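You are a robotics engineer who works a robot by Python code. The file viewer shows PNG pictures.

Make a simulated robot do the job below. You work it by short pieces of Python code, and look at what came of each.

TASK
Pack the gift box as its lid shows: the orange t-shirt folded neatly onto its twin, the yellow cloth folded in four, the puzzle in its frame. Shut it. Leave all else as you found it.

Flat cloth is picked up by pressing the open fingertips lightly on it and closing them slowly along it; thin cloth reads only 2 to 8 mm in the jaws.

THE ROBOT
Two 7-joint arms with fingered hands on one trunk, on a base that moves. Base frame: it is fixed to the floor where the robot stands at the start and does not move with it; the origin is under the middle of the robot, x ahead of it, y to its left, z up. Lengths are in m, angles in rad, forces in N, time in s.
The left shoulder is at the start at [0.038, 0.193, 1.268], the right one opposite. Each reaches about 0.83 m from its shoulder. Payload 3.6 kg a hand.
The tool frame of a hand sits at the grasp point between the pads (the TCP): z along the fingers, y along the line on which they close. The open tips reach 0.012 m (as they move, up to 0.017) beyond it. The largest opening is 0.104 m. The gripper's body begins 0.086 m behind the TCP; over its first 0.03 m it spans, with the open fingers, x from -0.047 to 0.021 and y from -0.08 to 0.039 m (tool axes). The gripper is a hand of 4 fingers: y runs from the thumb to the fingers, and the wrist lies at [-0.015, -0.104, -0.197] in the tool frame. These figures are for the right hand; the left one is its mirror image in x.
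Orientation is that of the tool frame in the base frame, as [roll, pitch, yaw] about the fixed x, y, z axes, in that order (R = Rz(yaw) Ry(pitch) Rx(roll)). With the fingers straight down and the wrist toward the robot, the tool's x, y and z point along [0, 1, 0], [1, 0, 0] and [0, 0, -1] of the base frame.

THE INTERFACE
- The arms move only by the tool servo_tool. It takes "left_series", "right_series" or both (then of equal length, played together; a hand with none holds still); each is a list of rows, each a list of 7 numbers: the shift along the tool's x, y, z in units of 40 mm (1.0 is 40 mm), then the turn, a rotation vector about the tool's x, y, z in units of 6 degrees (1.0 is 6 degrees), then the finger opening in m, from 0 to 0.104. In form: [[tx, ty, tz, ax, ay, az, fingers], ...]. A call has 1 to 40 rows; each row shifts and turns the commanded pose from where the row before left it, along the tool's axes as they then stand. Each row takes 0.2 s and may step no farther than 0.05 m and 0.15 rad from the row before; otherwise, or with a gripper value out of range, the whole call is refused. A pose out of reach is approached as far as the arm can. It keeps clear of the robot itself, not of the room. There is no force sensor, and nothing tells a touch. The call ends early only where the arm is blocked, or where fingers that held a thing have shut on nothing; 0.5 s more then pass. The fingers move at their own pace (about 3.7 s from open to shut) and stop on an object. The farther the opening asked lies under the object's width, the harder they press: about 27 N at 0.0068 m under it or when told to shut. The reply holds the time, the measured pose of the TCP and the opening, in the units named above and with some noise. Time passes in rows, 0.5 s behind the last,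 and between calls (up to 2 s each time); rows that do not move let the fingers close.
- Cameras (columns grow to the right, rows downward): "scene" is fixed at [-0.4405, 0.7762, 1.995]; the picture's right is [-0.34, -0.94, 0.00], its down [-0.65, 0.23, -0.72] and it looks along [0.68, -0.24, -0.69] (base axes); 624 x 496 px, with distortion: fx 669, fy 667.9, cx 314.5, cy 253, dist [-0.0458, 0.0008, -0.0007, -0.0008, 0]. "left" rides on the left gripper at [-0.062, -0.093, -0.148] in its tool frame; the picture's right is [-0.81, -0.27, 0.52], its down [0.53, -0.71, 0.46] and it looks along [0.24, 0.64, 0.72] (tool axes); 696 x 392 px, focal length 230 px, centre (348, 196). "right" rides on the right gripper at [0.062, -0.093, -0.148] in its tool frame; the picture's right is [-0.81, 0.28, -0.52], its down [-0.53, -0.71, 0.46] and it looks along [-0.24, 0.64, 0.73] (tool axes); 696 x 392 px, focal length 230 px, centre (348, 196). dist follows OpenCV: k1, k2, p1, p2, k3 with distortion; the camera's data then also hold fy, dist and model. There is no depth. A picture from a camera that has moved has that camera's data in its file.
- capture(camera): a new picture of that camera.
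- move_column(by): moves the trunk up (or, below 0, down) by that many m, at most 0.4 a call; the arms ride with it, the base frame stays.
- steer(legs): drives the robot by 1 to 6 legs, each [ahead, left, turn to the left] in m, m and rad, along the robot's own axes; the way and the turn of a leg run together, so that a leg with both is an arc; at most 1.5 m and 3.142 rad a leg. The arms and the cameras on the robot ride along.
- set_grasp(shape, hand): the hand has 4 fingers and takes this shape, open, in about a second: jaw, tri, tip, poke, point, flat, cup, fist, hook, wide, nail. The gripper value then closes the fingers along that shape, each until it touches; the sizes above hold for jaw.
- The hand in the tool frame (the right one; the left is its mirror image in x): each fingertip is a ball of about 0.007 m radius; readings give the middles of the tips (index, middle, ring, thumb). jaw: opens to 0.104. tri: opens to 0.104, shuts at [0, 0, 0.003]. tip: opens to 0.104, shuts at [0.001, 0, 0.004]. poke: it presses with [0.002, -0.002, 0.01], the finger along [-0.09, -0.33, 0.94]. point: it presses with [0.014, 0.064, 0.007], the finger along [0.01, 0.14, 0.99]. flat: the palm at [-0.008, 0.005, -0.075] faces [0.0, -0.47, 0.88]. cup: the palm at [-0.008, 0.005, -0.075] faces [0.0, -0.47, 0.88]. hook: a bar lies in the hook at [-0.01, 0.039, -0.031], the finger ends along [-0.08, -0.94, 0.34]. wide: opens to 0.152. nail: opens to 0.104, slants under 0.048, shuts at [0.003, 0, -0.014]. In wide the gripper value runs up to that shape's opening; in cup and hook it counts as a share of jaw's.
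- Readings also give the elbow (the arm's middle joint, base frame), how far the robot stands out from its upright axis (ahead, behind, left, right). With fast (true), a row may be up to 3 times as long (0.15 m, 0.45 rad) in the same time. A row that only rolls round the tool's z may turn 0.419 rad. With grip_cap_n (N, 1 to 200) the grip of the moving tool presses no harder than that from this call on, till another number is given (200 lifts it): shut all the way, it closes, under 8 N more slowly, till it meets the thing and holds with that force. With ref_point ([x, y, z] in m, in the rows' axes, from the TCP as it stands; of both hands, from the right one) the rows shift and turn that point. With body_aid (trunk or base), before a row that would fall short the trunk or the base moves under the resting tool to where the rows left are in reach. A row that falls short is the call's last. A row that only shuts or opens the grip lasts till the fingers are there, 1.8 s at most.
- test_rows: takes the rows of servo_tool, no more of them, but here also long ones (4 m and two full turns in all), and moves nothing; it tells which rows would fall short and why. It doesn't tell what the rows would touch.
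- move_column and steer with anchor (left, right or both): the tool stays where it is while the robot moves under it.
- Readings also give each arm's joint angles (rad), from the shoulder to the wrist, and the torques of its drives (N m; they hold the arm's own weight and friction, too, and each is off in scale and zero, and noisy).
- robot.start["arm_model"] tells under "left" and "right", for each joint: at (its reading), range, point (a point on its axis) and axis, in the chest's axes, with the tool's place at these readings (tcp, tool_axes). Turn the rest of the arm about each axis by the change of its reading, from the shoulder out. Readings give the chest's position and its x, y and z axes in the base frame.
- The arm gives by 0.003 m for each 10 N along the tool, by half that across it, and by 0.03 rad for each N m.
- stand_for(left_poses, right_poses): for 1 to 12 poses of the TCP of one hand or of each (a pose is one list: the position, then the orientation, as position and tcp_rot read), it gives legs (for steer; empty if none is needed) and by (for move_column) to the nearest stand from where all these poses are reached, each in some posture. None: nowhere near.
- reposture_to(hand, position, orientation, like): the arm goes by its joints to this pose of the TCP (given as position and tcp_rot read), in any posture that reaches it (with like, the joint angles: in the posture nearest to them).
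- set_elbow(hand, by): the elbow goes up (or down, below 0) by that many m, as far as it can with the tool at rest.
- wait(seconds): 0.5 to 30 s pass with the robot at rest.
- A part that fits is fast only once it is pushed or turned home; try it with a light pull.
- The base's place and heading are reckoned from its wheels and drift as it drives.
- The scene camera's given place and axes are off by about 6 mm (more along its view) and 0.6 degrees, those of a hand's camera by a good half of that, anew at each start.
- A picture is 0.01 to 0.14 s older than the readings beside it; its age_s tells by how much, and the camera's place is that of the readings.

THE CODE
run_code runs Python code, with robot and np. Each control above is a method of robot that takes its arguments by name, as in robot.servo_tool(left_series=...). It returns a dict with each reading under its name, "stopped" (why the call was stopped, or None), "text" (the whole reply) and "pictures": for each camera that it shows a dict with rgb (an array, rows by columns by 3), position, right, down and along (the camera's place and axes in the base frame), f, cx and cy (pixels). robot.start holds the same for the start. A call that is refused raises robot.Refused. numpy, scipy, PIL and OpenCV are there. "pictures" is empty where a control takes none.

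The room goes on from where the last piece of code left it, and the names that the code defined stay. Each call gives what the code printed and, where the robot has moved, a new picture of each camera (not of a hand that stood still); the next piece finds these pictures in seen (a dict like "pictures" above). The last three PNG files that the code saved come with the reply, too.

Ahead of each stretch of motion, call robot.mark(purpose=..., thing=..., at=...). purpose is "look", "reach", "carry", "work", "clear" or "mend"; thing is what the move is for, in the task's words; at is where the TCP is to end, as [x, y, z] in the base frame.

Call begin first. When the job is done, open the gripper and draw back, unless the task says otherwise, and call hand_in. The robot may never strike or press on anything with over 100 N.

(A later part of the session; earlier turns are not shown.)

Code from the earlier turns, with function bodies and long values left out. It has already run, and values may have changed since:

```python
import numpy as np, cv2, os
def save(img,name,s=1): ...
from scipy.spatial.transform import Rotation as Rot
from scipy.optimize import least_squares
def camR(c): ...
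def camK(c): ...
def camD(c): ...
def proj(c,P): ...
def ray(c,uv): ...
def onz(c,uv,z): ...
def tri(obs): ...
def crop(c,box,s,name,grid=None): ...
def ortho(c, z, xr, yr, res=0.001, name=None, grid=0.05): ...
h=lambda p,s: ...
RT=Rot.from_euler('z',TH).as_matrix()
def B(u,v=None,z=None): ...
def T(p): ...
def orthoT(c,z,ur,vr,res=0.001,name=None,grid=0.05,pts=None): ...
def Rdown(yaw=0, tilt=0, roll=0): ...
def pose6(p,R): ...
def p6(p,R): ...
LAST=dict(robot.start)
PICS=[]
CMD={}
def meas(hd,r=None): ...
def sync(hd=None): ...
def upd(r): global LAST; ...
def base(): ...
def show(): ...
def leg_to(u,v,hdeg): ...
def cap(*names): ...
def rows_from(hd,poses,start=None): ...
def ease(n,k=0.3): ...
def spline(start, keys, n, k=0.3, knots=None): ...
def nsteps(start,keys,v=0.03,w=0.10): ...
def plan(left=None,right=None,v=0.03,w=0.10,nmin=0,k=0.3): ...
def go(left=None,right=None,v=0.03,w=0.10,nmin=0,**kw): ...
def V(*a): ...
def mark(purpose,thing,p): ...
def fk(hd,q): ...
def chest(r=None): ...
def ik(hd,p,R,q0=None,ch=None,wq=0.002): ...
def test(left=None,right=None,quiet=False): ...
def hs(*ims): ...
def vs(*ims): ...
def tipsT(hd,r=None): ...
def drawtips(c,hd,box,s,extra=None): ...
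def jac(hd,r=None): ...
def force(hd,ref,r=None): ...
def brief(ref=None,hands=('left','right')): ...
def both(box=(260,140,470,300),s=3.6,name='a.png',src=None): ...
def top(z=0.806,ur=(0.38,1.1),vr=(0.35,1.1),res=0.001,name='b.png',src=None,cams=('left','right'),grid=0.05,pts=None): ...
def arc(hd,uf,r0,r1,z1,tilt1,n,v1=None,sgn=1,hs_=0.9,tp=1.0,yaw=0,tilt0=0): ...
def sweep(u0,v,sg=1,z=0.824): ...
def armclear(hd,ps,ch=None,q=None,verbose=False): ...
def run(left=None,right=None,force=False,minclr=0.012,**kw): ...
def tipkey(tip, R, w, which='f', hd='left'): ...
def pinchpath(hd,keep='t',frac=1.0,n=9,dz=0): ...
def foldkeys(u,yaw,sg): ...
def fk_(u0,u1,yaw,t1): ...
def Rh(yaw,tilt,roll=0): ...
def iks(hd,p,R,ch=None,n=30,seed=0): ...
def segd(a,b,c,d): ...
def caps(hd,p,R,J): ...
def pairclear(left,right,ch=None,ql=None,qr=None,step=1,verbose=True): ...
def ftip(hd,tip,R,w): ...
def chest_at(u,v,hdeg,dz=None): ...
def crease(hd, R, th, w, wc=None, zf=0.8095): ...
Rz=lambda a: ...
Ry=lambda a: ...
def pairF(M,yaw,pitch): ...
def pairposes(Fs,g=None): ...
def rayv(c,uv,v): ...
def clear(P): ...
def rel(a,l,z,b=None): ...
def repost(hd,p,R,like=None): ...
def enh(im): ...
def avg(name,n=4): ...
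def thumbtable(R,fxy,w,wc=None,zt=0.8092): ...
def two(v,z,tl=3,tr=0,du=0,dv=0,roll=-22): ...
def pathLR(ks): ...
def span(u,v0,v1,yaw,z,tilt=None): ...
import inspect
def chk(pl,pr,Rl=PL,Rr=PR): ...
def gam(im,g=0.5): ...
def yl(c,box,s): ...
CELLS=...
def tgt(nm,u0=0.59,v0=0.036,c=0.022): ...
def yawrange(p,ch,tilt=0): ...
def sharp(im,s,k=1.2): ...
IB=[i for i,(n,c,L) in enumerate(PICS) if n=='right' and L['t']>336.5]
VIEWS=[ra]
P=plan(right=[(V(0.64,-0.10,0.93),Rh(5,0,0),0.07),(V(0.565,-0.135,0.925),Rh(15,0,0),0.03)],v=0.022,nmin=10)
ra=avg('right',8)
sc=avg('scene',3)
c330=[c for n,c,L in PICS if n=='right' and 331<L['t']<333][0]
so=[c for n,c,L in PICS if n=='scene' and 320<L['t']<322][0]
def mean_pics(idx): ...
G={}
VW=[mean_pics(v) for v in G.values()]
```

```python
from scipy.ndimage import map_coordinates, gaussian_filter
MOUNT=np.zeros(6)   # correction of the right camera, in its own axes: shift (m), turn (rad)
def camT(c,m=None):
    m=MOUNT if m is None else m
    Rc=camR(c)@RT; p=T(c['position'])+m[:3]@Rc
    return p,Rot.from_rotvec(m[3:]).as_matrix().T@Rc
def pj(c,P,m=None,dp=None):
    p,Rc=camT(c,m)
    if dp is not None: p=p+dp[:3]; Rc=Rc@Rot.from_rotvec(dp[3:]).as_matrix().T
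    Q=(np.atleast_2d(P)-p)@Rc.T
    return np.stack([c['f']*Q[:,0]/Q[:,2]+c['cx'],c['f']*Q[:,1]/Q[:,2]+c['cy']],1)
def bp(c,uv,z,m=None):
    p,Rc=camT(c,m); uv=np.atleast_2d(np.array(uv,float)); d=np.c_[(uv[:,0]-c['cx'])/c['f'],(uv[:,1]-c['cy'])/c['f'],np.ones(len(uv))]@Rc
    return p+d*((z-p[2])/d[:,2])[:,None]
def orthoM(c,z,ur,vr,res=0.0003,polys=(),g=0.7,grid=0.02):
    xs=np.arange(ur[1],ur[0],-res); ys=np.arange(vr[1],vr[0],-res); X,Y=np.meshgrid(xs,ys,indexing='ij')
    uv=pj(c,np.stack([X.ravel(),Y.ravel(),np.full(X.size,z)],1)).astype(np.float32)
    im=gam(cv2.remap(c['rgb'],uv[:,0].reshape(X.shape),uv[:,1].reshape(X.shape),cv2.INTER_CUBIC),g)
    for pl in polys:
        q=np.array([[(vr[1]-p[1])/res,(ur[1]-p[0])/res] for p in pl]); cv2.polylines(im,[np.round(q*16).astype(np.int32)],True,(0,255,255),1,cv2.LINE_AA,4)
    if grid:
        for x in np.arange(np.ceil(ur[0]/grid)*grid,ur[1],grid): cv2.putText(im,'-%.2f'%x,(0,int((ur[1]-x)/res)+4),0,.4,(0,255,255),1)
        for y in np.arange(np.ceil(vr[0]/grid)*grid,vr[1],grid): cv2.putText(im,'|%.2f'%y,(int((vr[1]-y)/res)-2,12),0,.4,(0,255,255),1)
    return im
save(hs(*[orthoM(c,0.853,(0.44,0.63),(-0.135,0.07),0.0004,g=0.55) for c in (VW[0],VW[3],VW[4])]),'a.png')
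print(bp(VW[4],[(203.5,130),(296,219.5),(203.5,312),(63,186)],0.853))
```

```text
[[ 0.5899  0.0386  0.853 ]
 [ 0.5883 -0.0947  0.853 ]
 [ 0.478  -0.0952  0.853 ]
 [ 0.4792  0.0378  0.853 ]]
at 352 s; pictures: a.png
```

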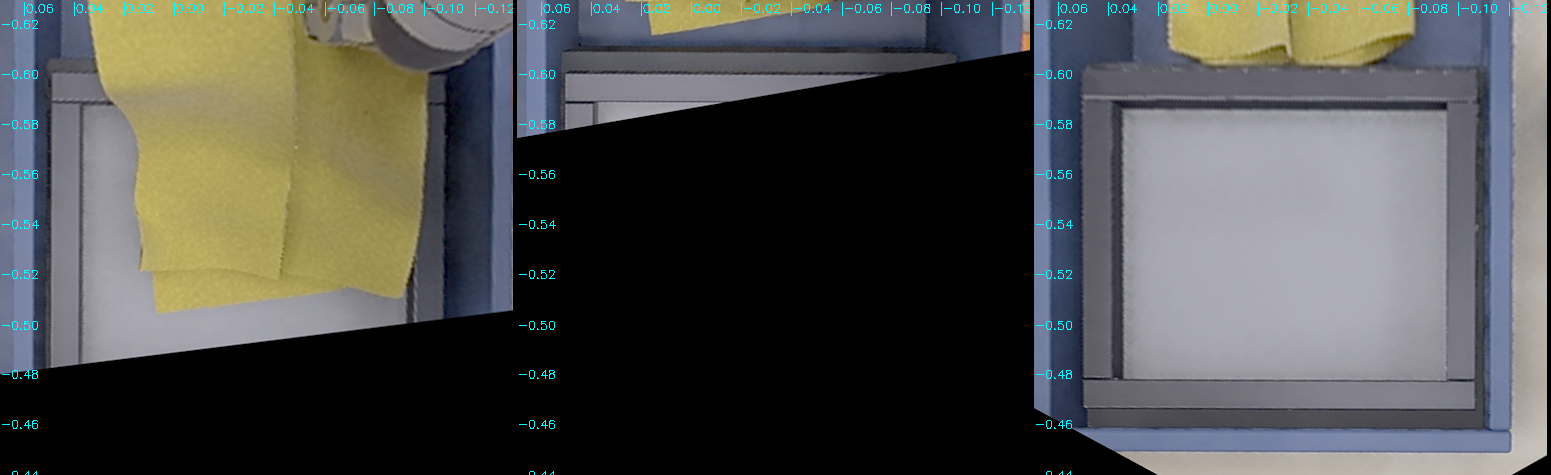

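```python
seq=[((0.592,-0.312,0.86),55),((0.592,-0.312,0.82),55),((0.592,-0.25,0.91),40),((0.556,0.021,0.90),-7),((0.556,0.021,0.866),-7),((0.70,-0.15,0.91),5),((0.80,-0.192,0.82),15),((0.567,-0.017,0.87),-5),((0.72,-0.322,0.82),45),((0.523,0.005,0.87),45),((0.592,-0.183,0.82),80),((0.495,0.0,0.87),-10),((0.697,-0.162,0.82),0),((0.517,-0.045,0.87),20),((0.795,-0.345,0.82),-25),((0.549,-0.076,0.87),73),((0.492,-0.396,0.82),0),((0.492,-0.396,0.9),0),((0.478,-0.30,0.82),-10),((0.478,-0.28,0.9),0)]
ch=chest()
for p,y in seq:
    q,e,J=ik('right',V(*p),Rh(y,0,0)); print(p,y,q.round(2),'%.4f'%e,'elb',J[3].round(3),'wr',J[5].round(3))
print(fk('right',np.array(LAST['right_joint angles']))[2]@ch[1].T+ch[0])
```

```text
(0.592, -0.312, 0.86) 55 [ 1.16  1.26 -1.09  1.52  1.91 -0.84 -1.01] 0.0002 elb [ 0.272 -0.442  1.148] wr [ 0.544 -0.406  1.057]
(0.592, -0.312, 0.82) 55 [ 1.04  1.18 -1.    1.44  1.89 -0.82 -1.08] 0.0002 elb [ 0.276 -0.432  1.122] wr [ 0.544 -0.406  1.017]
(0.592, -0.25, 0.91) 40 [ 1.52  1.34 -1.44  1.88  1.52 -0.68 -0.22] 0.0001 elb [ 0.271 -0.45   1.186] wr [ 0.522 -0.328  1.107]
(0.556, 0.021, 0.9) -7 [ 1.5   0.47 -1.54  2.12  0.47 -1.72  1.68] 0.0000 elb [ 0.439 -0.27   1.095] wr [0.451 0.019 1.097]
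(0.556, 0.021, 0.866) -7 [ 1.42  0.47 -1.57  2.06  0.39 -1.66  1.67] 0.0000 elb [ 0.429 -0.27   1.075] wr [0.451 0.019 1.063]
(0.7, -0.15, 0.91) 5 [ 1.64  0.87 -1.51  1.73  0.81 -1.    0.97] 0.0000 elb [ 0.392 -0.372  1.156] wr [ 0.597 -0.174  1.107]
(0.8, -0.192, 0.82) 15 [ 1.5   0.55 -1.35  0.87  1.23 -0.65  0.08] 0.0002 elb [ 0.433 -0.292  1.104] wr [ 0.703 -0.233  1.017]
(0.567, -0.017, 0.87) -5 [ 1.44  0.61 -1.56  2.1   0.41 -1.56  1.6 ] 0.0000 elb [ 0.416 -0.308  1.09 ] wr [ 0.462 -0.023  1.067]
(0.72, -0.322, 0.82) 45 [ 1.29  0.74 -0.84  0.76  1.66 -1.02 -1.12] 0.0002 elb [ 0.382 -0.348  1.087] wr [ 0.657 -0.406  1.017]
(0.523, 0.005, 0.87) 45 [ 1.54  0.79 -1.67  2.18  0.62 -0.93  0.84] 0.0000 elb [ 0.395 -0.356  1.124] wr [ 0.46  -0.079  1.067]
(0.592, -0.183, 0.82) 80 [ 1.17  0.95 -1.09  1.5   1.75 -1.01 -1.15] 0.0001 elb [ 0.329 -0.393  1.091] wr [ 0.589 -0.288  1.017]
(0.495, 0.0, 0.87) -10 [ 1.34  0.53 -1.59  2.27  0.3  -1.84  1.78] 0.0000 elb [ 0.409 -0.285  1.058] wr [0.39  0.003 1.067]
(0.697, -0.162, 0.82) 0 [ 1.48  0.8  -1.55  1.58  0.61 -0.88  1.13] 0.0000 elb [ 0.389 -0.358  1.116] wr [ 0.593 -0.177  1.017]
(0.517, -0.045, 0.87) 20 [ 1.43  0.88 -1.61  2.31  0.4  -1.22  1.25] 0.0000 elb [ 0.368 -0.375  1.111] wr [ 0.424 -0.095  1.067]
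(0.795, -0.345, 0.82) -25 [ 1.53  0.65 -1.44  0.77  0.92 -0.73  0.85] 0.0001 elb [ 0.422 -0.319  1.117] wr [ 0.694 -0.314  1.017]
(0.549, -0.076, 0.87) 73 [ 1.46  0.98 -1.46  1.94  1.45 -0.77 -0.43] 0.0001 elb [ 0.353 -0.397  1.133] wr [ 0.533 -0.18   1.067]
(0.492, -0.396, 0.82) 0 [ 1.41  1.63 -1.78  1.92  0.49 -0.33  1.09] 0.0000 elb [ 0.184 -0.466  1.215] wr [ 0.388 -0.411  1.017]
(0.492, -0.396, 0.9) 0 [ 1.48  1.79 -1.62  2.08  0.96 -0.48  0.65] 0.0001 elb [ 0.143 -0.463  1.243] wr [ 0.388 -0.411  1.097]
(0.478, -0.3, 0.82) -10 [ 1.32  1.51 -1.75  2.23  0.14 -0.82  1.61] 0.0001 elb [ 0.213 -0.463  1.193] wr [ 0.373 -0.297  1.017]
(0.478, -0.28, 0.9) 0 [ 1.5   1.66 -1.68  2.4   0.49 -0.8   1.2 ] 0.0000 elb [ 0.177 -0.466  1.223] wr [ 0.374 -0.295  1.097]
[[ 0.1799 -0.0848  1.2256]
 [ 0.1796 -0.1528  1.2256]
 [ 0.2158 -0.2379  1.2114]
 [ 0.3254 -0.4244  1.1694]
 [ 0.3876 -0.3536  1.1482]
 [ 0.4673 -0.1766  1.1223]
 [ 0.4994 -0.168   1.0785]]
at 352 s; pictures: none, as the robot has not moved
```

```python
save(hs(orthoM(VW[4],0.809,(0.53,0.64),(-0.38,-0.26),0.0002),orthoM(VW[4],0.809,(0.53,0.64),(-0.24,-0.14),0.0002)),'a.png')
save(orthoM(VW[3],0.809,(0.62,0.84),(-0.40,-0.12),0.0003),'b.png')
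```

```text
at 352 s; pictures: a.png, b.png
```

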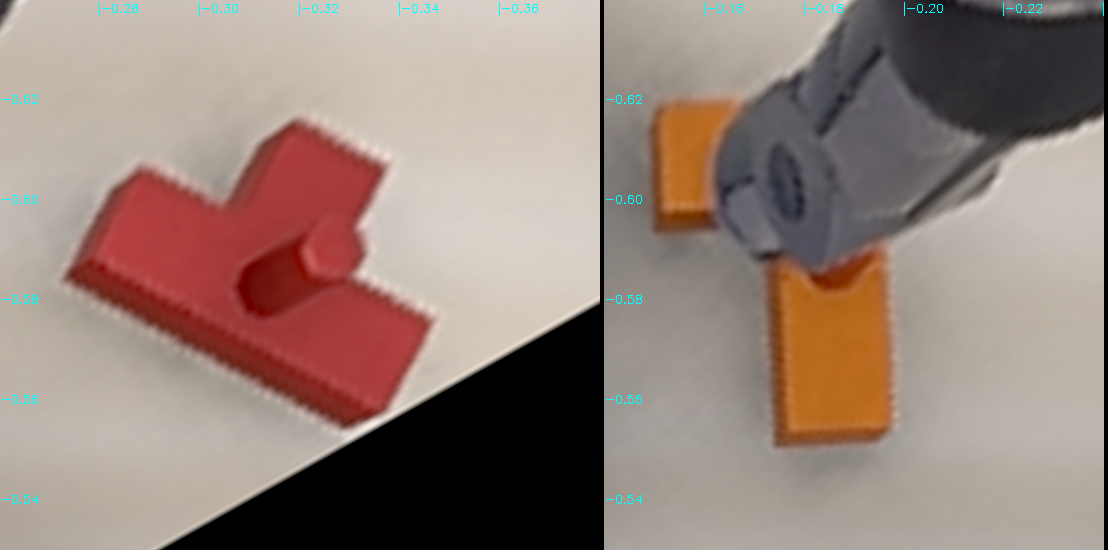

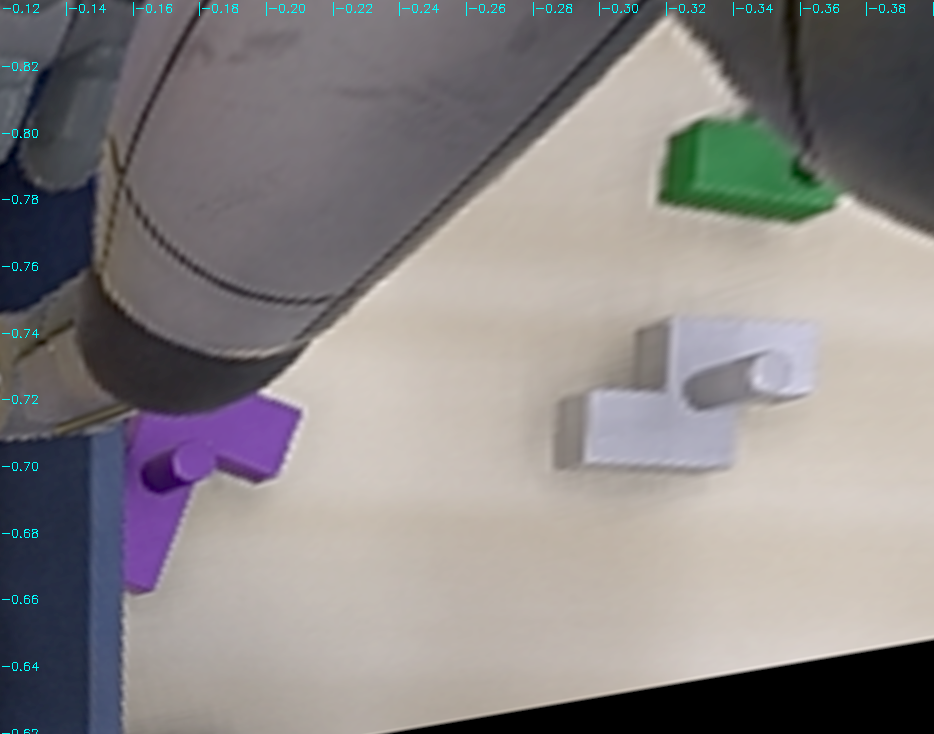

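```python
def elb(): print('elbow',T(LAST['right_elbow']).round(3),'out',LAST['stands out'][3],'q',np.round(LAST['right_joint angles'],2))
ks=[(V(0.577,-0.23,0.905),Rh(32,0,0),0.03),(V(0.582,-0.30,0.872),Rh(47,0,0),0.03),(V(0.582,-0.313,0.848),Rh(50,0,0),0.03)]
P=plan(right=ks,v=0.028)
print(armclear('right',P['right'][::2],verbose=False))
mark('reach','red puzzle piece',V(0.582,-0.313,0.82))
run(minclr=0.0,**P); elb(); brief(None,('right',))
ra=avg('right',8); VW.append(ra)
save(gam(crop(ra,(250,160,420,320),6,None,20),0.7),'a.png')
```

```text
((np.float64(0.014), 0, array([ 0.581, -0.282,  0.885])), np.float64(0.0001))
elbow [ 0.274 -0.447  1.179] out 0.56 q [ 1.52  1.31 -1.61  1.57  2.06 -0.63 -1.  ]
right [ 0.5831 -0.3128  0.8473] err [ 1.1  0.2 -0.7] w 0.0277 F  tipz [0.8352 0.8361 0.8946 0.837 ]
at 354 s; pictures: scene, right, a.png
```

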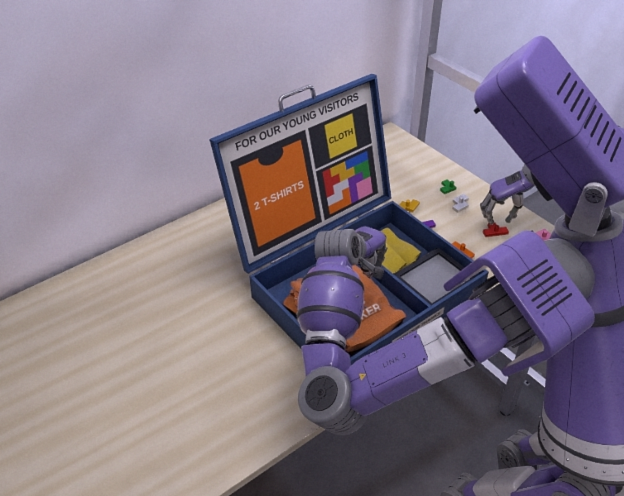

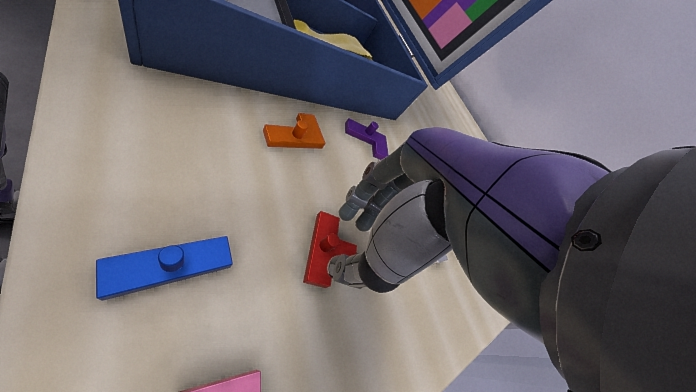

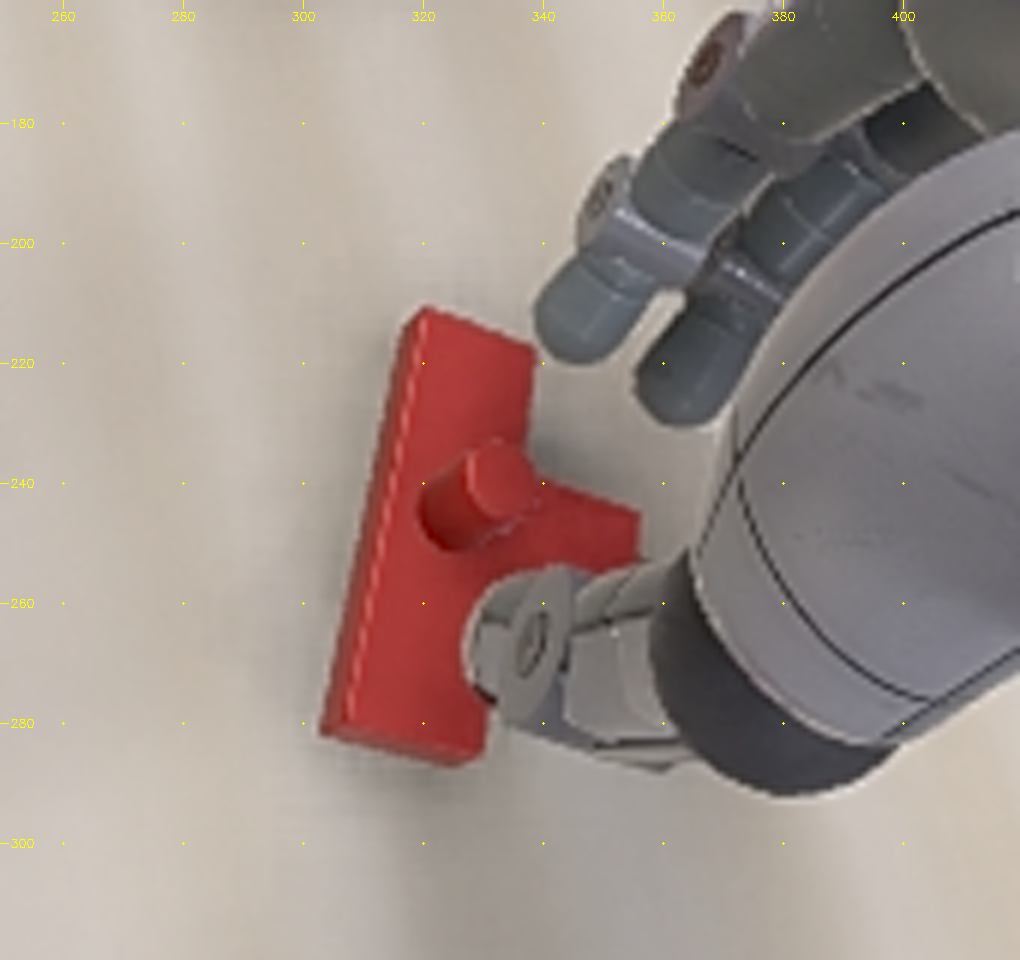

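```python
CELL=0.022
def outline(nm,s=0.0005,c=None):
    # polygon (u,v) about the centroid, counter-clockwise, in the pose it has in the frame
    c=c or CELL; cs=set(CELLS[nm]); E={}
    for r,k in cs:
        x,y=-r,-k   # cell spans x-1..x , y-1..y
        for (a,b,nb) in (((x-1,y-1),(x,y-1),(r,k+1)),((x,y-1),(x,y),(r-1,k)),((x,y),(x-1,y),(r,k-1)),((x-1,y),(x-1,y-1),(r+1,k))):
            if nb not in cs: E[a]=b
    p=next(iter(E)); L=[p]
    while E[L[-1]]!=p: L.append(E[L[-1]])
    L=np.array(L,float); d0=L-np.roll(L,1,0); d1=np.roll(L,-1,0)-L; keep=np.abs(d0[:,0]*d1[:,1]-d0[:,1]*d1[:,0])>0
    L,d0,d1=L[keep],d0[keep],d1[keep]; nin=lambda d:np.c_[-d[:,1],d[:,0]]
    cen=-(np.array(CELLS[nm]).mean(0)+.5)
    return (L-cen)*c+s*(nin(d0)+nin(d1))
def rot2(a): return np.array([[np.cos(a),-np.sin(a)],[np.sin(a),np.cos(a)]])
def piece_segs(nm,x,zt,th,s,cam,c=None,tilt=(0,0)):
    # silhouette edges: list of (A,B,outward normal)
    O=outline(nm,s,c)@rot2(x[2]).T; out=[]
    for a,b in zip(O,np.roll(O,-1,0)):
        d=(b-a)/np.linalg.norm(b-a); n=np.array([d[1],-d[0]]); vis=(cam[:2]-(a+b)/2-x[:2])@n>0
        z=zt-th if vis else zt
        out.append((np.r_[a+x[:2],z+a@tilt],np.r_[b+x[:2],z+b@tilt],np.r_[n,0]))
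    return out
def hsvok(nm,rgb):
    h,s,v=cv2.cvtColor(np.uint8(np.clip(rgb,0,255))[None],cv2.COLOR_RGB2HSV)[0].T.astype(float); h=h*2
    H=dict(red=(358,16),orange=(23,12),yellow=(44,12),green=(130,35),blue=(225,18),purple=(277,20),pink=(327,20))
    if nm=='white': return (s<45)&(v>105)
    if nm not in H: return np.ones(len(rgb),bool)
    return (np.abs((h-H[nm][0]+180)%360-180)<H[nm][1])&(s>(60 if nm=='pink' else 110))&(v>40)
def samp(img,uv): return np.stack([map_coordinates(img[...,k],[uv[...,1],uv[...,0]],order=3,prefilter=False,mode='nearest') for k in range(3)],-1)
from scipy.ndimage import spline_filter
def prep(c):
    if '_f' not in c: c['_f']=np.stack([spline_filter(gaussian_filter(c['rgb'][...,k].astype(float),0.5)) for k in range(3)],-1)
    return c['_f']
def find_edges(c,segs,nm,rng=2.0,m=None,dp=None,step=0.002,gmin=6,mar=0.002):
    img=prep(c); obs=[]; ts=np.arange(-rng-.5,rng+.51,0.25)
    for i,(A,Bq,n) in enumerate(segs):
        L=np.linalg.norm(Bq-A); 
        if L<2*mar+step: continue
        f=np.arange(mar,L-mar+1e-6,step)/L; P=A+f[:,None]*(Bq-A); uv=pj(c,P,m,dp); e=pj(c,[A,Bq],m,dp); t=(e[1]-e[0])/np.linalg.norm(e[1]-e[0]); nn=np.array([-t[1],t[0]])
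        if (pj(c,P[0]+0.001*n,m,dp)[0]-uv[0])@nn<0: nn=-nn
        pr=samp(img,uv[:,None]+ts[None,:,None]*nn); g=np.linalg.norm(pr[:,2:]-pr[:,:-2],axis=2)*2; k=g.argmax(1)
        for j in range(len(f)):
            kk=k[j]
            if kk in (0,g.shape[1]-1) or g[j,kk]<gmin or not(3<uv[j,0]<692 and 3<uv[j,1]<388): continue
            a,b,d=g[j,kk-1:kk+2]; q=uv[j]+nn*(ts[kk+1]+0.25*0.5*(a-d)/(a-2*b+d))
            if nm in CELLS:
                ok=hsvok(nm,samp(img,np.array([q-nn*1.8,q-nn*3.0,q+nn*2.5])))
                if not(ok[0] and ok[1]) or (ok[2] and nm!='white'): continue
            obs.append((i,q[0],q[1],f[j]))
    return np.array(obs).reshape(-1,4)
def edge_res(c,segs,obs,m=None,dp=None):
    if not len(obs): return np.zeros(0)
    A=pj(c,[s[0] for s in segs],m,dp); Bq=pj(c,[s[1] for s in segs],m,dp); i=obs[:,0].astype(int); t=(Bq-A)[i]; t/=np.linalg.norm(t,axis=1)[:,None]; d=obs[:,1:3]-A[i]
    return d[:,0]*t[:,1]-d[:,1]*t[:,0]
def overlay(c,items,box,s=6,g=0.7,dp=None):
    im=gam(crop(c,box,s,None),g); f=lambda uv:np.round(((np.array(uv)-box[:2]+.5)*s-.5)*16).astype(np.int32)
    for segs,obs in items:
        for A,Bq,n in segs:
            e=f(pj(c,[A,Bq],None,dp)); cv2.line(im,tuple(map(int,e[0])),tuple(map(int,e[1])),(0,255,255),1,cv2.LINE_AA,4)
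        if obs is not None:
            for o in obs: cv2.circle(im,tuple(map(int,f(o[1:3]))),20,(255,255,0),-1,cv2.LINE_AA,4)
    return im
TH_=0.008; ZP=0.810; SH=0.0005
def fit_piece(c,nm,x0,zt=None,th=None,rngs=(4,2.5,1.5,1.2),coarse=0):
    zt=ZP if zt is None else zt; th=th or TH_; x=np.array(x0,float); cam=camT(c)[0]
    for rng in rngs:
        obs=find_edges(c,piece_segs(nm,x,zt,th,SH,cam),nm,rng)
        x=least_squares(lambda x:np.r_[edge_res(c,piece_segs(nm,x,zt,th,SH,cam),obs),(x-x0)*[30,30,1]],x,loss='soft_l1',f_scale=0.3,x_scale=[.001,.001,.03]).x
    segs=piece_segs(nm,x,zt,th,SH,cam); r=edge_res(c,segs,obs)
    return x,segs,obs,r
PX=dict(red=[0.5835,-0.313,np.radians(62)],orange=[0.592,-0.181,np.radians(91)],blue=[0.476,-0.299,np.radians(90)],purple=[0.70,-0.167,np.radians(-20)],white=[0.722,-0.329,0.0])
it=[]
for nm in ('red','orange','blue','purple'):
    x,segs,obs,r=fit_piece(VW[5],nm,PX[nm],rngs=(5,4,2.5,1.5)); PX[nm]=x; it.append((segs,obs)); print(nm,x[:2],np.degrees(x[2]),len(obs),r.std().round(2))
save(overlay(VW[5],it,(85,100,405,310),4.5),'a.png')
```

```text
red [ 0.5881 -0.3085] 61.37680956629934 64 0.47
orange [ 0.5955 -0.1731] 92.61898775024488 73 0.47
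blue [ 0.4733 -0.2965] 92.47819622800517 46 0.49
purple [ 0.7078 -0.1658] -19.69319391649101 92 0.36
at 354 s; pictures: a.png
```

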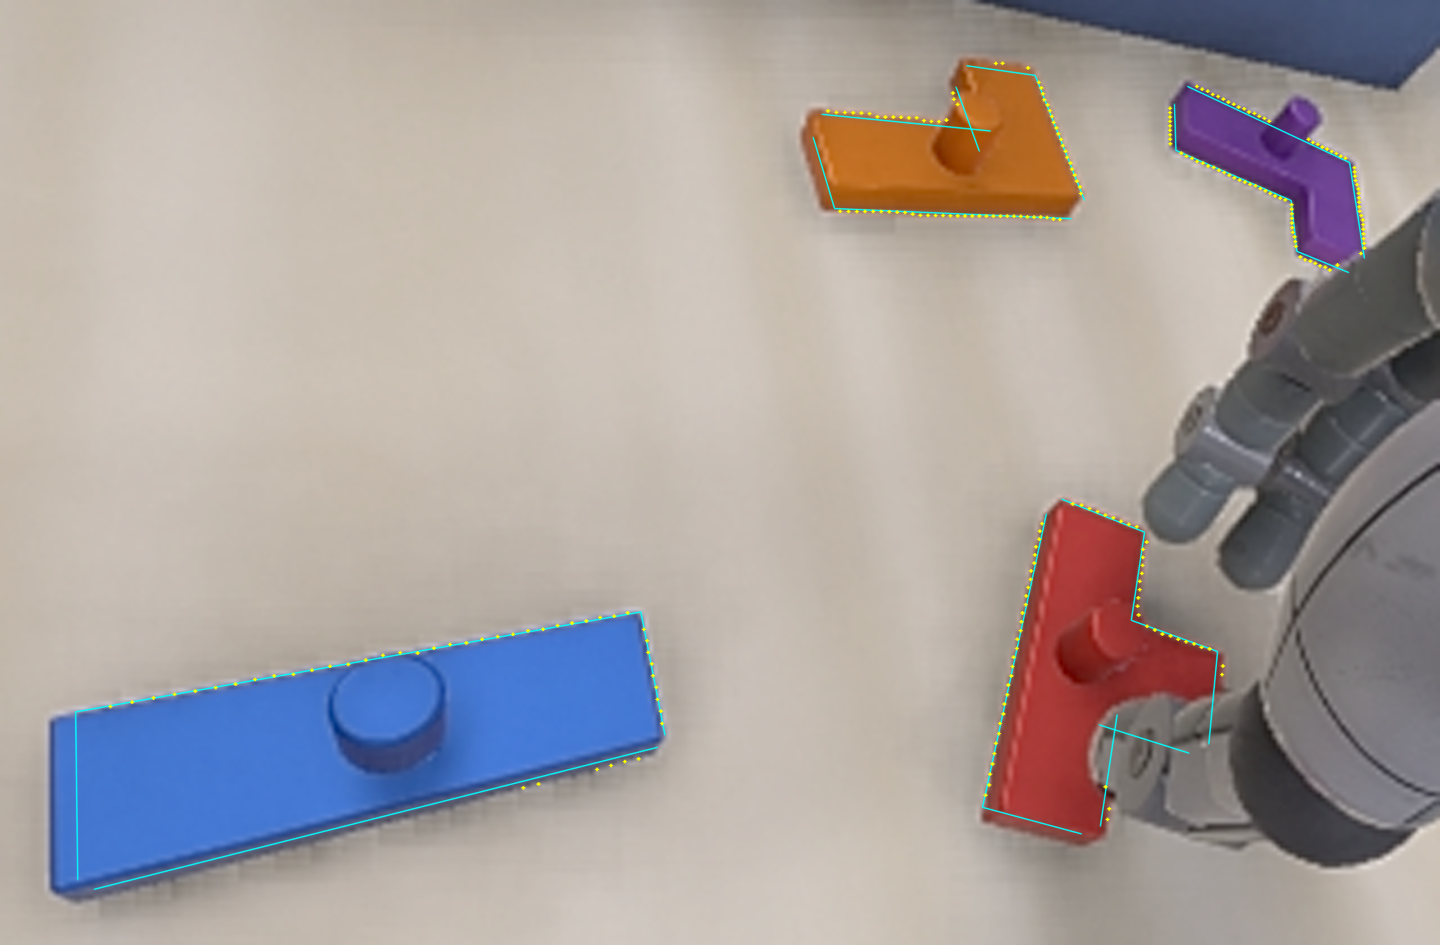

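```python
def rect_segs(u0,u1,v0,v1,z,th,cen,which=(0,1,2,3)):
    P=np.array([[u0,v0],[u1,v0],[u1,v1],[u0,v1]]); P=(P-cen)@rot2(th).T+cen; out=[]
    for i in which:
        a,b=P[i],P[(i+1)%4]; d=(b-a)/np.linalg.norm(b-a); out.append((np.r_[a,z],np.r_[b,z],np.array([d[1],-d[0],0])))
    return out
def frame_segs(F,cam):
    # F: u,v,theta,a (along u),b (along v),top z,floor z ; edges of the visible grey floor
    cen=np.array(F[:2]); a,b=F[3]/2,F[4]/2; out=[]
    for i in range(4):
        s=rect_segs(cen[0]-a,cen[0]+a,cen[1]-b,cen[1]+b,F[5],F[2],cen,(i,))[0]
        if (cam-s[0])@s[2]<0: s=rect_segs(cen[0]-a,cen[0]+a,cen[1]-b,cen[1]+b,F[6],F[2],cen,(i,))[0]
        out.append(s)
    return out
F0=np.array([0.5337,-0.0285,np.radians(-0.4),0.111,0.133,0.853,0.847])
# hand-picked points seen in several views
for k in (0,1,2,3,4,5):
    pass
save(vs(hs(*[gam(VW[k]['rgb'],0.7) for k in (0,1)]),hs(*[gam(VW[k]['rgb'],0.7) for k in (2,3)]),hs(*[gam(VW[k]['rgb'],0.7) for k in (4,5)])),'a.png')
```

```text
at 354 s; pictures: a.png
```

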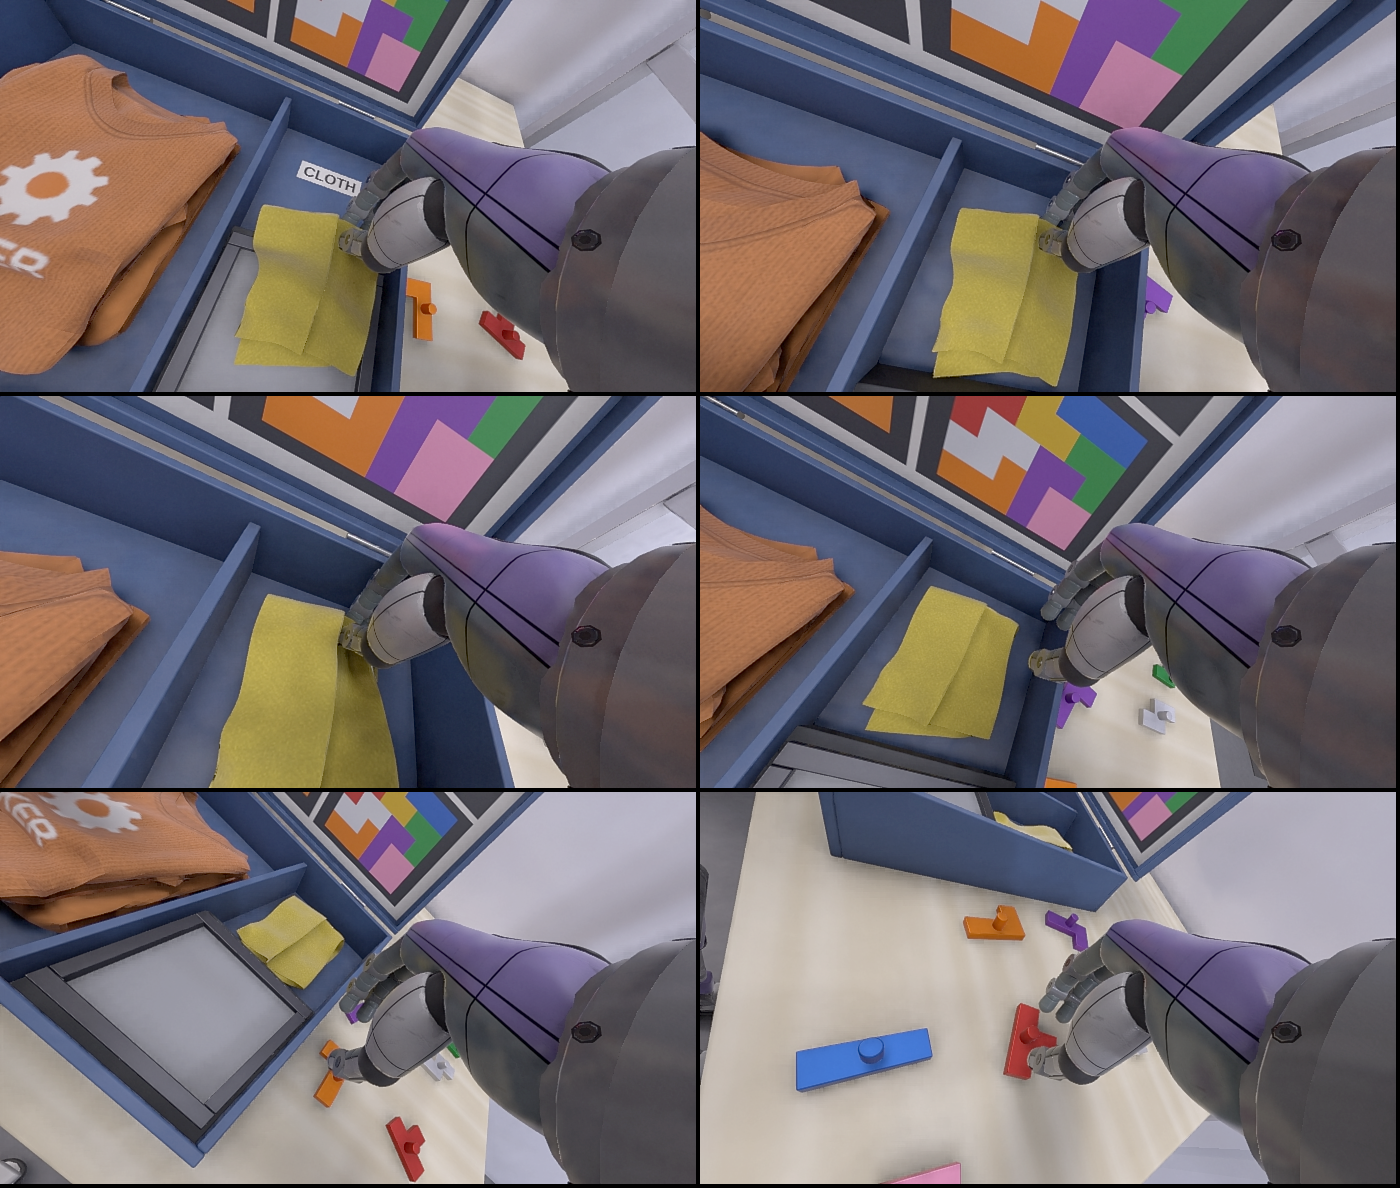

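```python
pk=[T(tri([(VW[3],a),(VW[4],b)])[0]) for a,b in [((351,91),(389,51)),((390,118),(413,75)),((366,153),(391,103)),((327,131),(368,78))]]
print(np.array(pk)); ex=(pk[1]-pk[0]+pk[2]-pk[3])/2; ey=(pk[3]-pk[0]+pk[2]-pk[1])/2; lc=(np.linalg.norm(ex)+np.linalg.norm(ey))/4; print(lc,ex,ey)
def lid_segs(Lp,nm):
    # Lp: centre of the pink square, lean back, yaw, cell
    up=V(np.sin(Lp[3]),0,np.cos(Lp[3])); lf=V(0,1,0); A=Rot.from_euler('z',Lp[4]).as_matrix(); up=A@up; lf=A@lf
    O=outline(nm,0,Lp[5])+(np.array(CELLS['pink']).mean(0)-np.array(CELLS[nm]).mean(0))*Lp[5]; out=[]
    for a,b in zip(O,np.roll(O,-1,0)):
        d=(b-a)/np.linalg.norm(b-a); out.append((Lp[:3]+a[0]*up+a[1]*lf,Lp[:3]+b[0]*up+b[1]*lf,d[1]*up-d[0]*lf))
    return out
LID=np.r_[np.mean(pk,0),np.arctan2(-ey[0],-ey[2]),0,lc]; print(LID)
S=dict(m=np.zeros(6),g=np.array([0.813,0.008,0.022,0.0005]),F=F0.copy(),L=LID.copy(),**{k:np.array(v,float) for k,v in dict(red=[0.585,-0.311,np.radians(62)],orange=[0.593,-0.177,np.radians(92)],blue=[0.476,-0.299,np.radians(92)],purple=[0.702,-0.168,np.radians(-20)],white=[0.721,-0.325,0.0]).items()})
for k in range(len(VW)): S['d%d'%k]=np.zeros(6)
ITEMS=[(0,'red'),(0,'orange'),(1,'purple'),(3,'purple'),(3,'white'),(4,'red'),(4,'orange'),(5,'red'),(5,'orange'),(5,'blue'),(5,'purple'),(4,'F'),(0,'F'),(3,'F')]+[(k,'L'+n) for k in range(6) for n in ('pink','orange','blue','green')]
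def segs_of(S,k,nm):
    cam=camT(VW[k],S['m'])[0]
    if nm=='F': return frame_segs(S['F'],cam),'F'
    if nm[0]=='L': return lid_segs(S['L'],nm[1:]),nm[1:]
    return piece_segs(nm,S[nm],S['g'][0],S['g'][1],S['g'][3],cam,S['g'][2]),nm
def pack(S): return np.concatenate([S[k] for k in S])
def unpack(x,S):
    o={};i=0
    for k in S: o[k]=x[i:i+len(S[k])]; i+=len(S[k])
    return o
TIPS=[(5,0,(346.0,212.3)),(5,1,(363.2,222.6))]; TIPP={5:tipsT('right')}
def BA(S,rngs,verbose=True):
    for rng in rngs:
        OB=[]
        for k,nm in ITEMS:
            sg,cn=segs_of(S,k,nm); ob=find_edges(VW[k],sg,cn,rng,S['m'],S['d%d'%k],step=0.004 if nm[0] in 'LF' else 0.003,gmin=10)
            if nm=='F' and k!=4: ob=ob[(ob[:,0]==2)] if len(ob) else ob
            OB.append(ob)
        def f(x):
            s=unpack(x,S); r=[edge_res(VW[k],segs_of(s,k,nm)[0],ob,s['m'],s['d%d'%k])*0.5 for (k,nm),ob in zip(ITEMS,OB) if len(ob)]
            r+=[s['m']/np.r_[[.004]*3,[.006]*3]*0.3]+[s['d%d'%k]/np.r_[[.0005]*3,[.002]*3]*0.3 for k in range(len(VW))]
            r+=[(pj(VW[k],TIPP[k][i],s['m'],s['d%d'%k])[0]-uv)*0.5 for k,i,uv in TIPS]+[(pack(s)-pack(S))*2]
            return np.concatenate(r)
        sol=least_squares(f,pack(S),loss='soft_l1',f_scale=0.3,x_scale='jac',max_nfev=12); S=unpack(sol.x,S)
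        if verbose: print(rng,'n',sum(map(len,OB)),'rms',np.sqrt(np.mean(sol.fun[:sum(map(len,OB))]**2)*4).round(3),'mount',(S['m']*1000).round(1),'g',(S['g']*1000).round(2))
    return S,OB
import time; t0=time.time(); S,OB=BA(S,(5,3)); print(time.time()-t0)
```

```text
[[ 0.822  -0.022   0.9623]
 [ 0.8242 -0.0676  0.9612]
 [ 0.8171 -0.0712  0.9139]
 [ 0.8089 -0.0217  0.9192]]
0.02357947766208332 [ 0.0052 -0.0476 -0.0032] [-0.0101 -0.0016 -0.0452]
[ 0.818  -0.0456  0.9392  0.2203  0.      0.0236]
5 n 1368 rms 0.925 mount [ 0.  -0.   0.2  0.1 -0.5 -0.4] g [813.93   7.76  22.19   0.37]
3 n 1422 rms 0.459 mount [-1.3  0.1  3.8 -5.8 -3.8 -2. ] g [811.66   8.56  22.05   0.58]
13.897580862045288
at 354 s; pictures: none, as the robot has not moved
```

```python
S,OB=BA(S,(3,2,1.5,1.2))
np.set_printoptions(precision=4,suppress=True)
for k in S: print(k,(S[k]*1000).round(1))
MOUNT=S['m'].copy()
for (k,nm),ob in zip(ITEMS,OB):
    if len(ob): print(k,nm,len(ob),np.sqrt(np.mean(edge_res(VW[k],segs_of(S,k,nm)[0],ob,S['m'],S['d%d'%k])**2)).round(2),end=' | ')
save(overlay(VW[5],[(segs_of(S,k,nm)[0],ob) for (k,nm),ob in zip(ITEMS,OB) if k==5],(85,100,405,310),4.5,dp=S['d5']),'a.png')
save(overlay(VW[4],[(segs_of(S,k,nm)[0],ob) for (k,nm),ob in zip(ITEMS,OB) if k==4],(50,0,450,392),3.2,dp=S['d4']),'b.png')
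print([pj(VW[k],TIPP[k][i],S['m'],S['d%d'%k])[0]-uv for k,i,uv in TIPS])
```

```text
3 n 1406 rms 0.419 mount [-1.4  0.2  4.2 -5.4 -4.9 -3.5] g [811.38   9.02  22.13   0.76]
2 n 1406 rms 0.334 mount [-1.5  0.3  4.4 -5.  -5.4 -4.1] g [811.09   9.03  22.14   0.7 ]
1.5 n 1402 rms 0.267 mount [-1.5  0.3  4.4 -4.9 -5.1 -3.6] g [811.07   8.88  22.12   0.62]
1.2 n 1389 rms 0.194 mount [-1.5  0.4  4.3 -4.8 -5.4 -3.8] g [810.93   8.72  22.14   0.56]
m [-1.5  0.4  4.3 -4.8 -5.4 -3.8]
g [810.9   8.7  22.1   0.6]
F [535.6 -26.4  -0.3 114.6 136.3 853.  836.5]
L [818.8 -44.7 933.  264.9  -2.4  23.7]
red [ 585.2 -309.7 1089. ]
orange [ 590.2 -177.2 1626.1]
blue [ 468.7 -297.8 1616.5]
purple [ 699.5 -171.1 -355.6]
white [ 722.8 -332.1  -28.3]
d0 [-0.1  0.3  0.1  0.3  1.   1. ]
d1 [ 0.2  0.2  0.1  0.1  1.5 -0.3]
d2 [ 0.1 -0.2 -0.1  0.4  0.6 -0.3]
d3 [-0.4 -0.5  0.3  0.1 -1.3 -0.3]
d4 [ 0.1  0.   0.  -0.5 -0.2  1. ]
d5 [-0.   0.1 -0.5  0.7 -0.8 -0.2]
0 red 46 0.22 | 0 orange 51 0.35 | 1 purple 20 0.13 | 3 purple 28 0.27 | 3 white 39 0.59 | 4 red 59 0.1 | 4 orange 38 0.11 | 5 red 52 0.24 | 5 orange 60 0.19 | 5 blue 26 0.22 | 5 purple 60 0.11 | 4 F 122 0.12 | 0 F 26 0.15 | 3 F 2 0.7 | 0 Lpink 44 0.12 | 0 Lorange 54 0.09 | 0 Lgreen 26 0.13 | 1 Lpink 41 0.23 | 1 Lorange 54 0.13 | 1 Lgreen 22 0.18 | 2 Lpink 44 0.14 | 2 Lorange 37 0.16 | 2 Lgreen 18 0.12 | 3 Lpink 44 0.19 | 3 Lorange 54 0.06 | 3 Lblue 36 0.12 | 3 Lgreen 42 0.18 | 4 Lpink 44 0.17 | 4 Lorange 54 0.08 | 4 Lblue 32 0.11 | 4 Lgreen 41 0.2 | 5 Lpink 43 0.17 | 5 Lorange 17 0.11 | 5 Lgreen 13 0.14 | [array([-0.1517,  0.1512]), array([ 0.1097, -0.1699])]
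at 354 s; pictures: a.png, b.png
```

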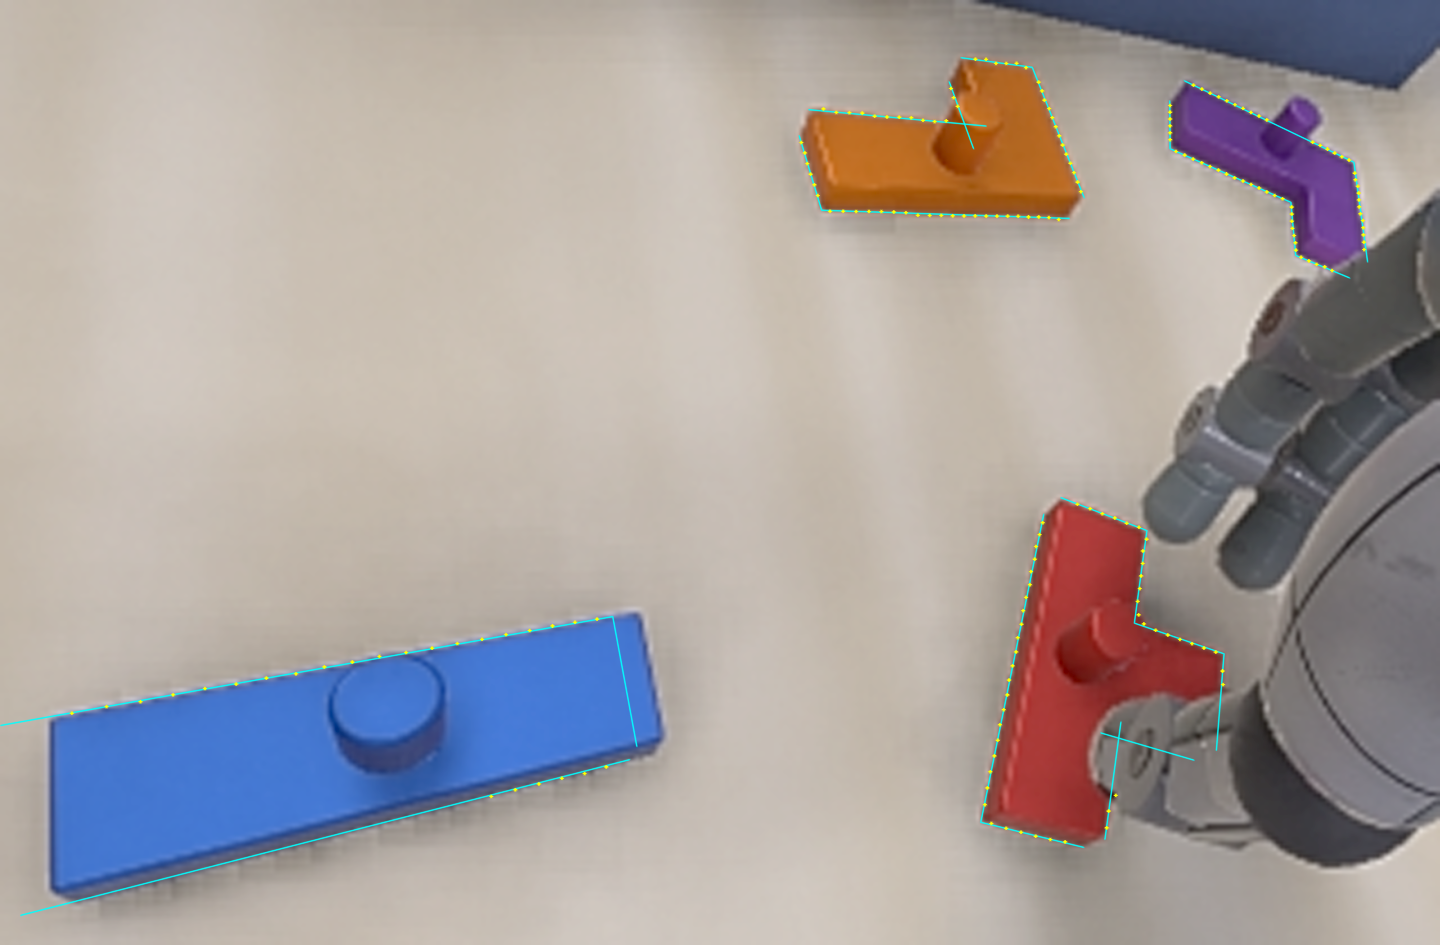

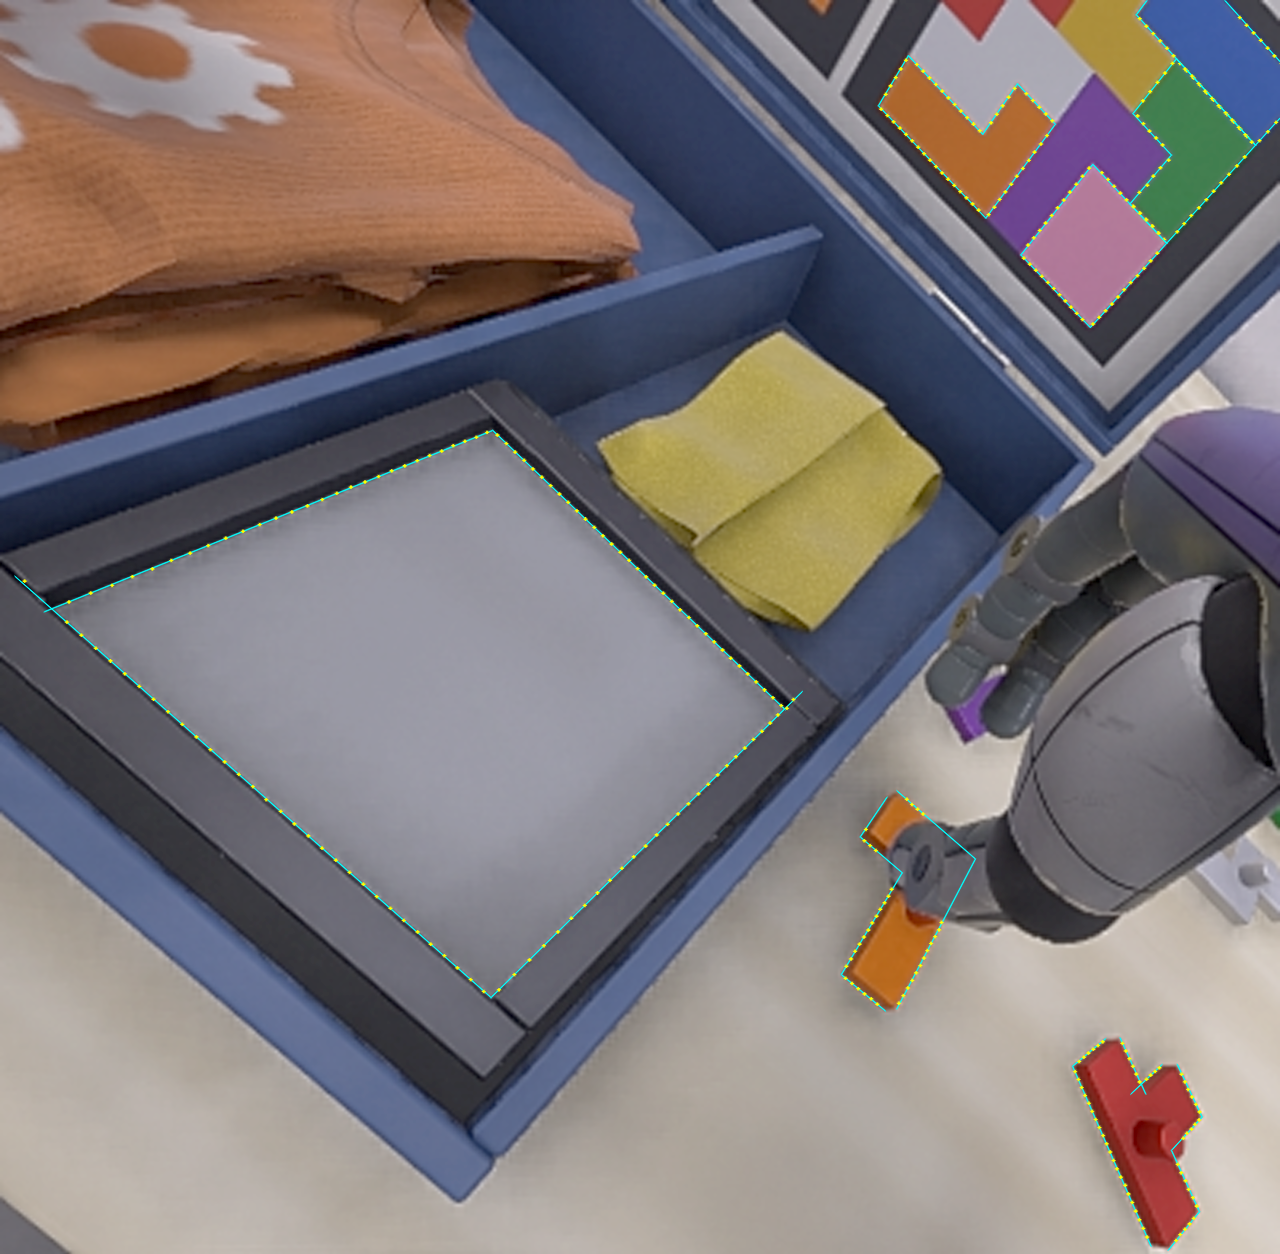

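```python
ZP=0.8108; TH_=0.0085; CELL=0.0221; SH=0.0005
for nm in ('red','orange','purple','white'): PX[nm]=S[nm].copy()
PX['blue']=fit_piece(VW[5],'blue',[0.473,-0.2978,1.6165])[0]; print(PX['blue'])
def circ(p,r,z,n=24): 
    a=np.linspace(0,2*np.pi,n+1); P=np.c_[p[0]+r*np.cos(a),p[1]+r*np.sin(a),np.full(n+1,z)]; return [(P[i],P[i+1],None) for i in range(n)]
def kn(c,nm,off=(0,0),h=0.016,r=0.0055,dp=None,w=26):
    p=PX[nm][:2]+rot2(PX[nm][2])@np.array(off); uv=pj(c,np.r_[p,ZP+0.008])[0].astype(int)
    return overlay(c,[(circ(p,r,ZP),None),(circ(p,r,ZP+h),None)],np.array([uv[0]-w,uv[1]-w,uv[0]+w,uv[1]+w]),8,dp=dp)
save(vs(hs(kn(VW[5],'red'),kn(VW[5],'orange'),kn(VW[5],'purple')),hs(kn(VW[5],'blue'),kn(VW[4],'red'),kn(VW[3],'white'))),'a.png')
```

```text
[ 0.4726 -0.2978  1.6154]
at 354 s; pictures: a.png
```

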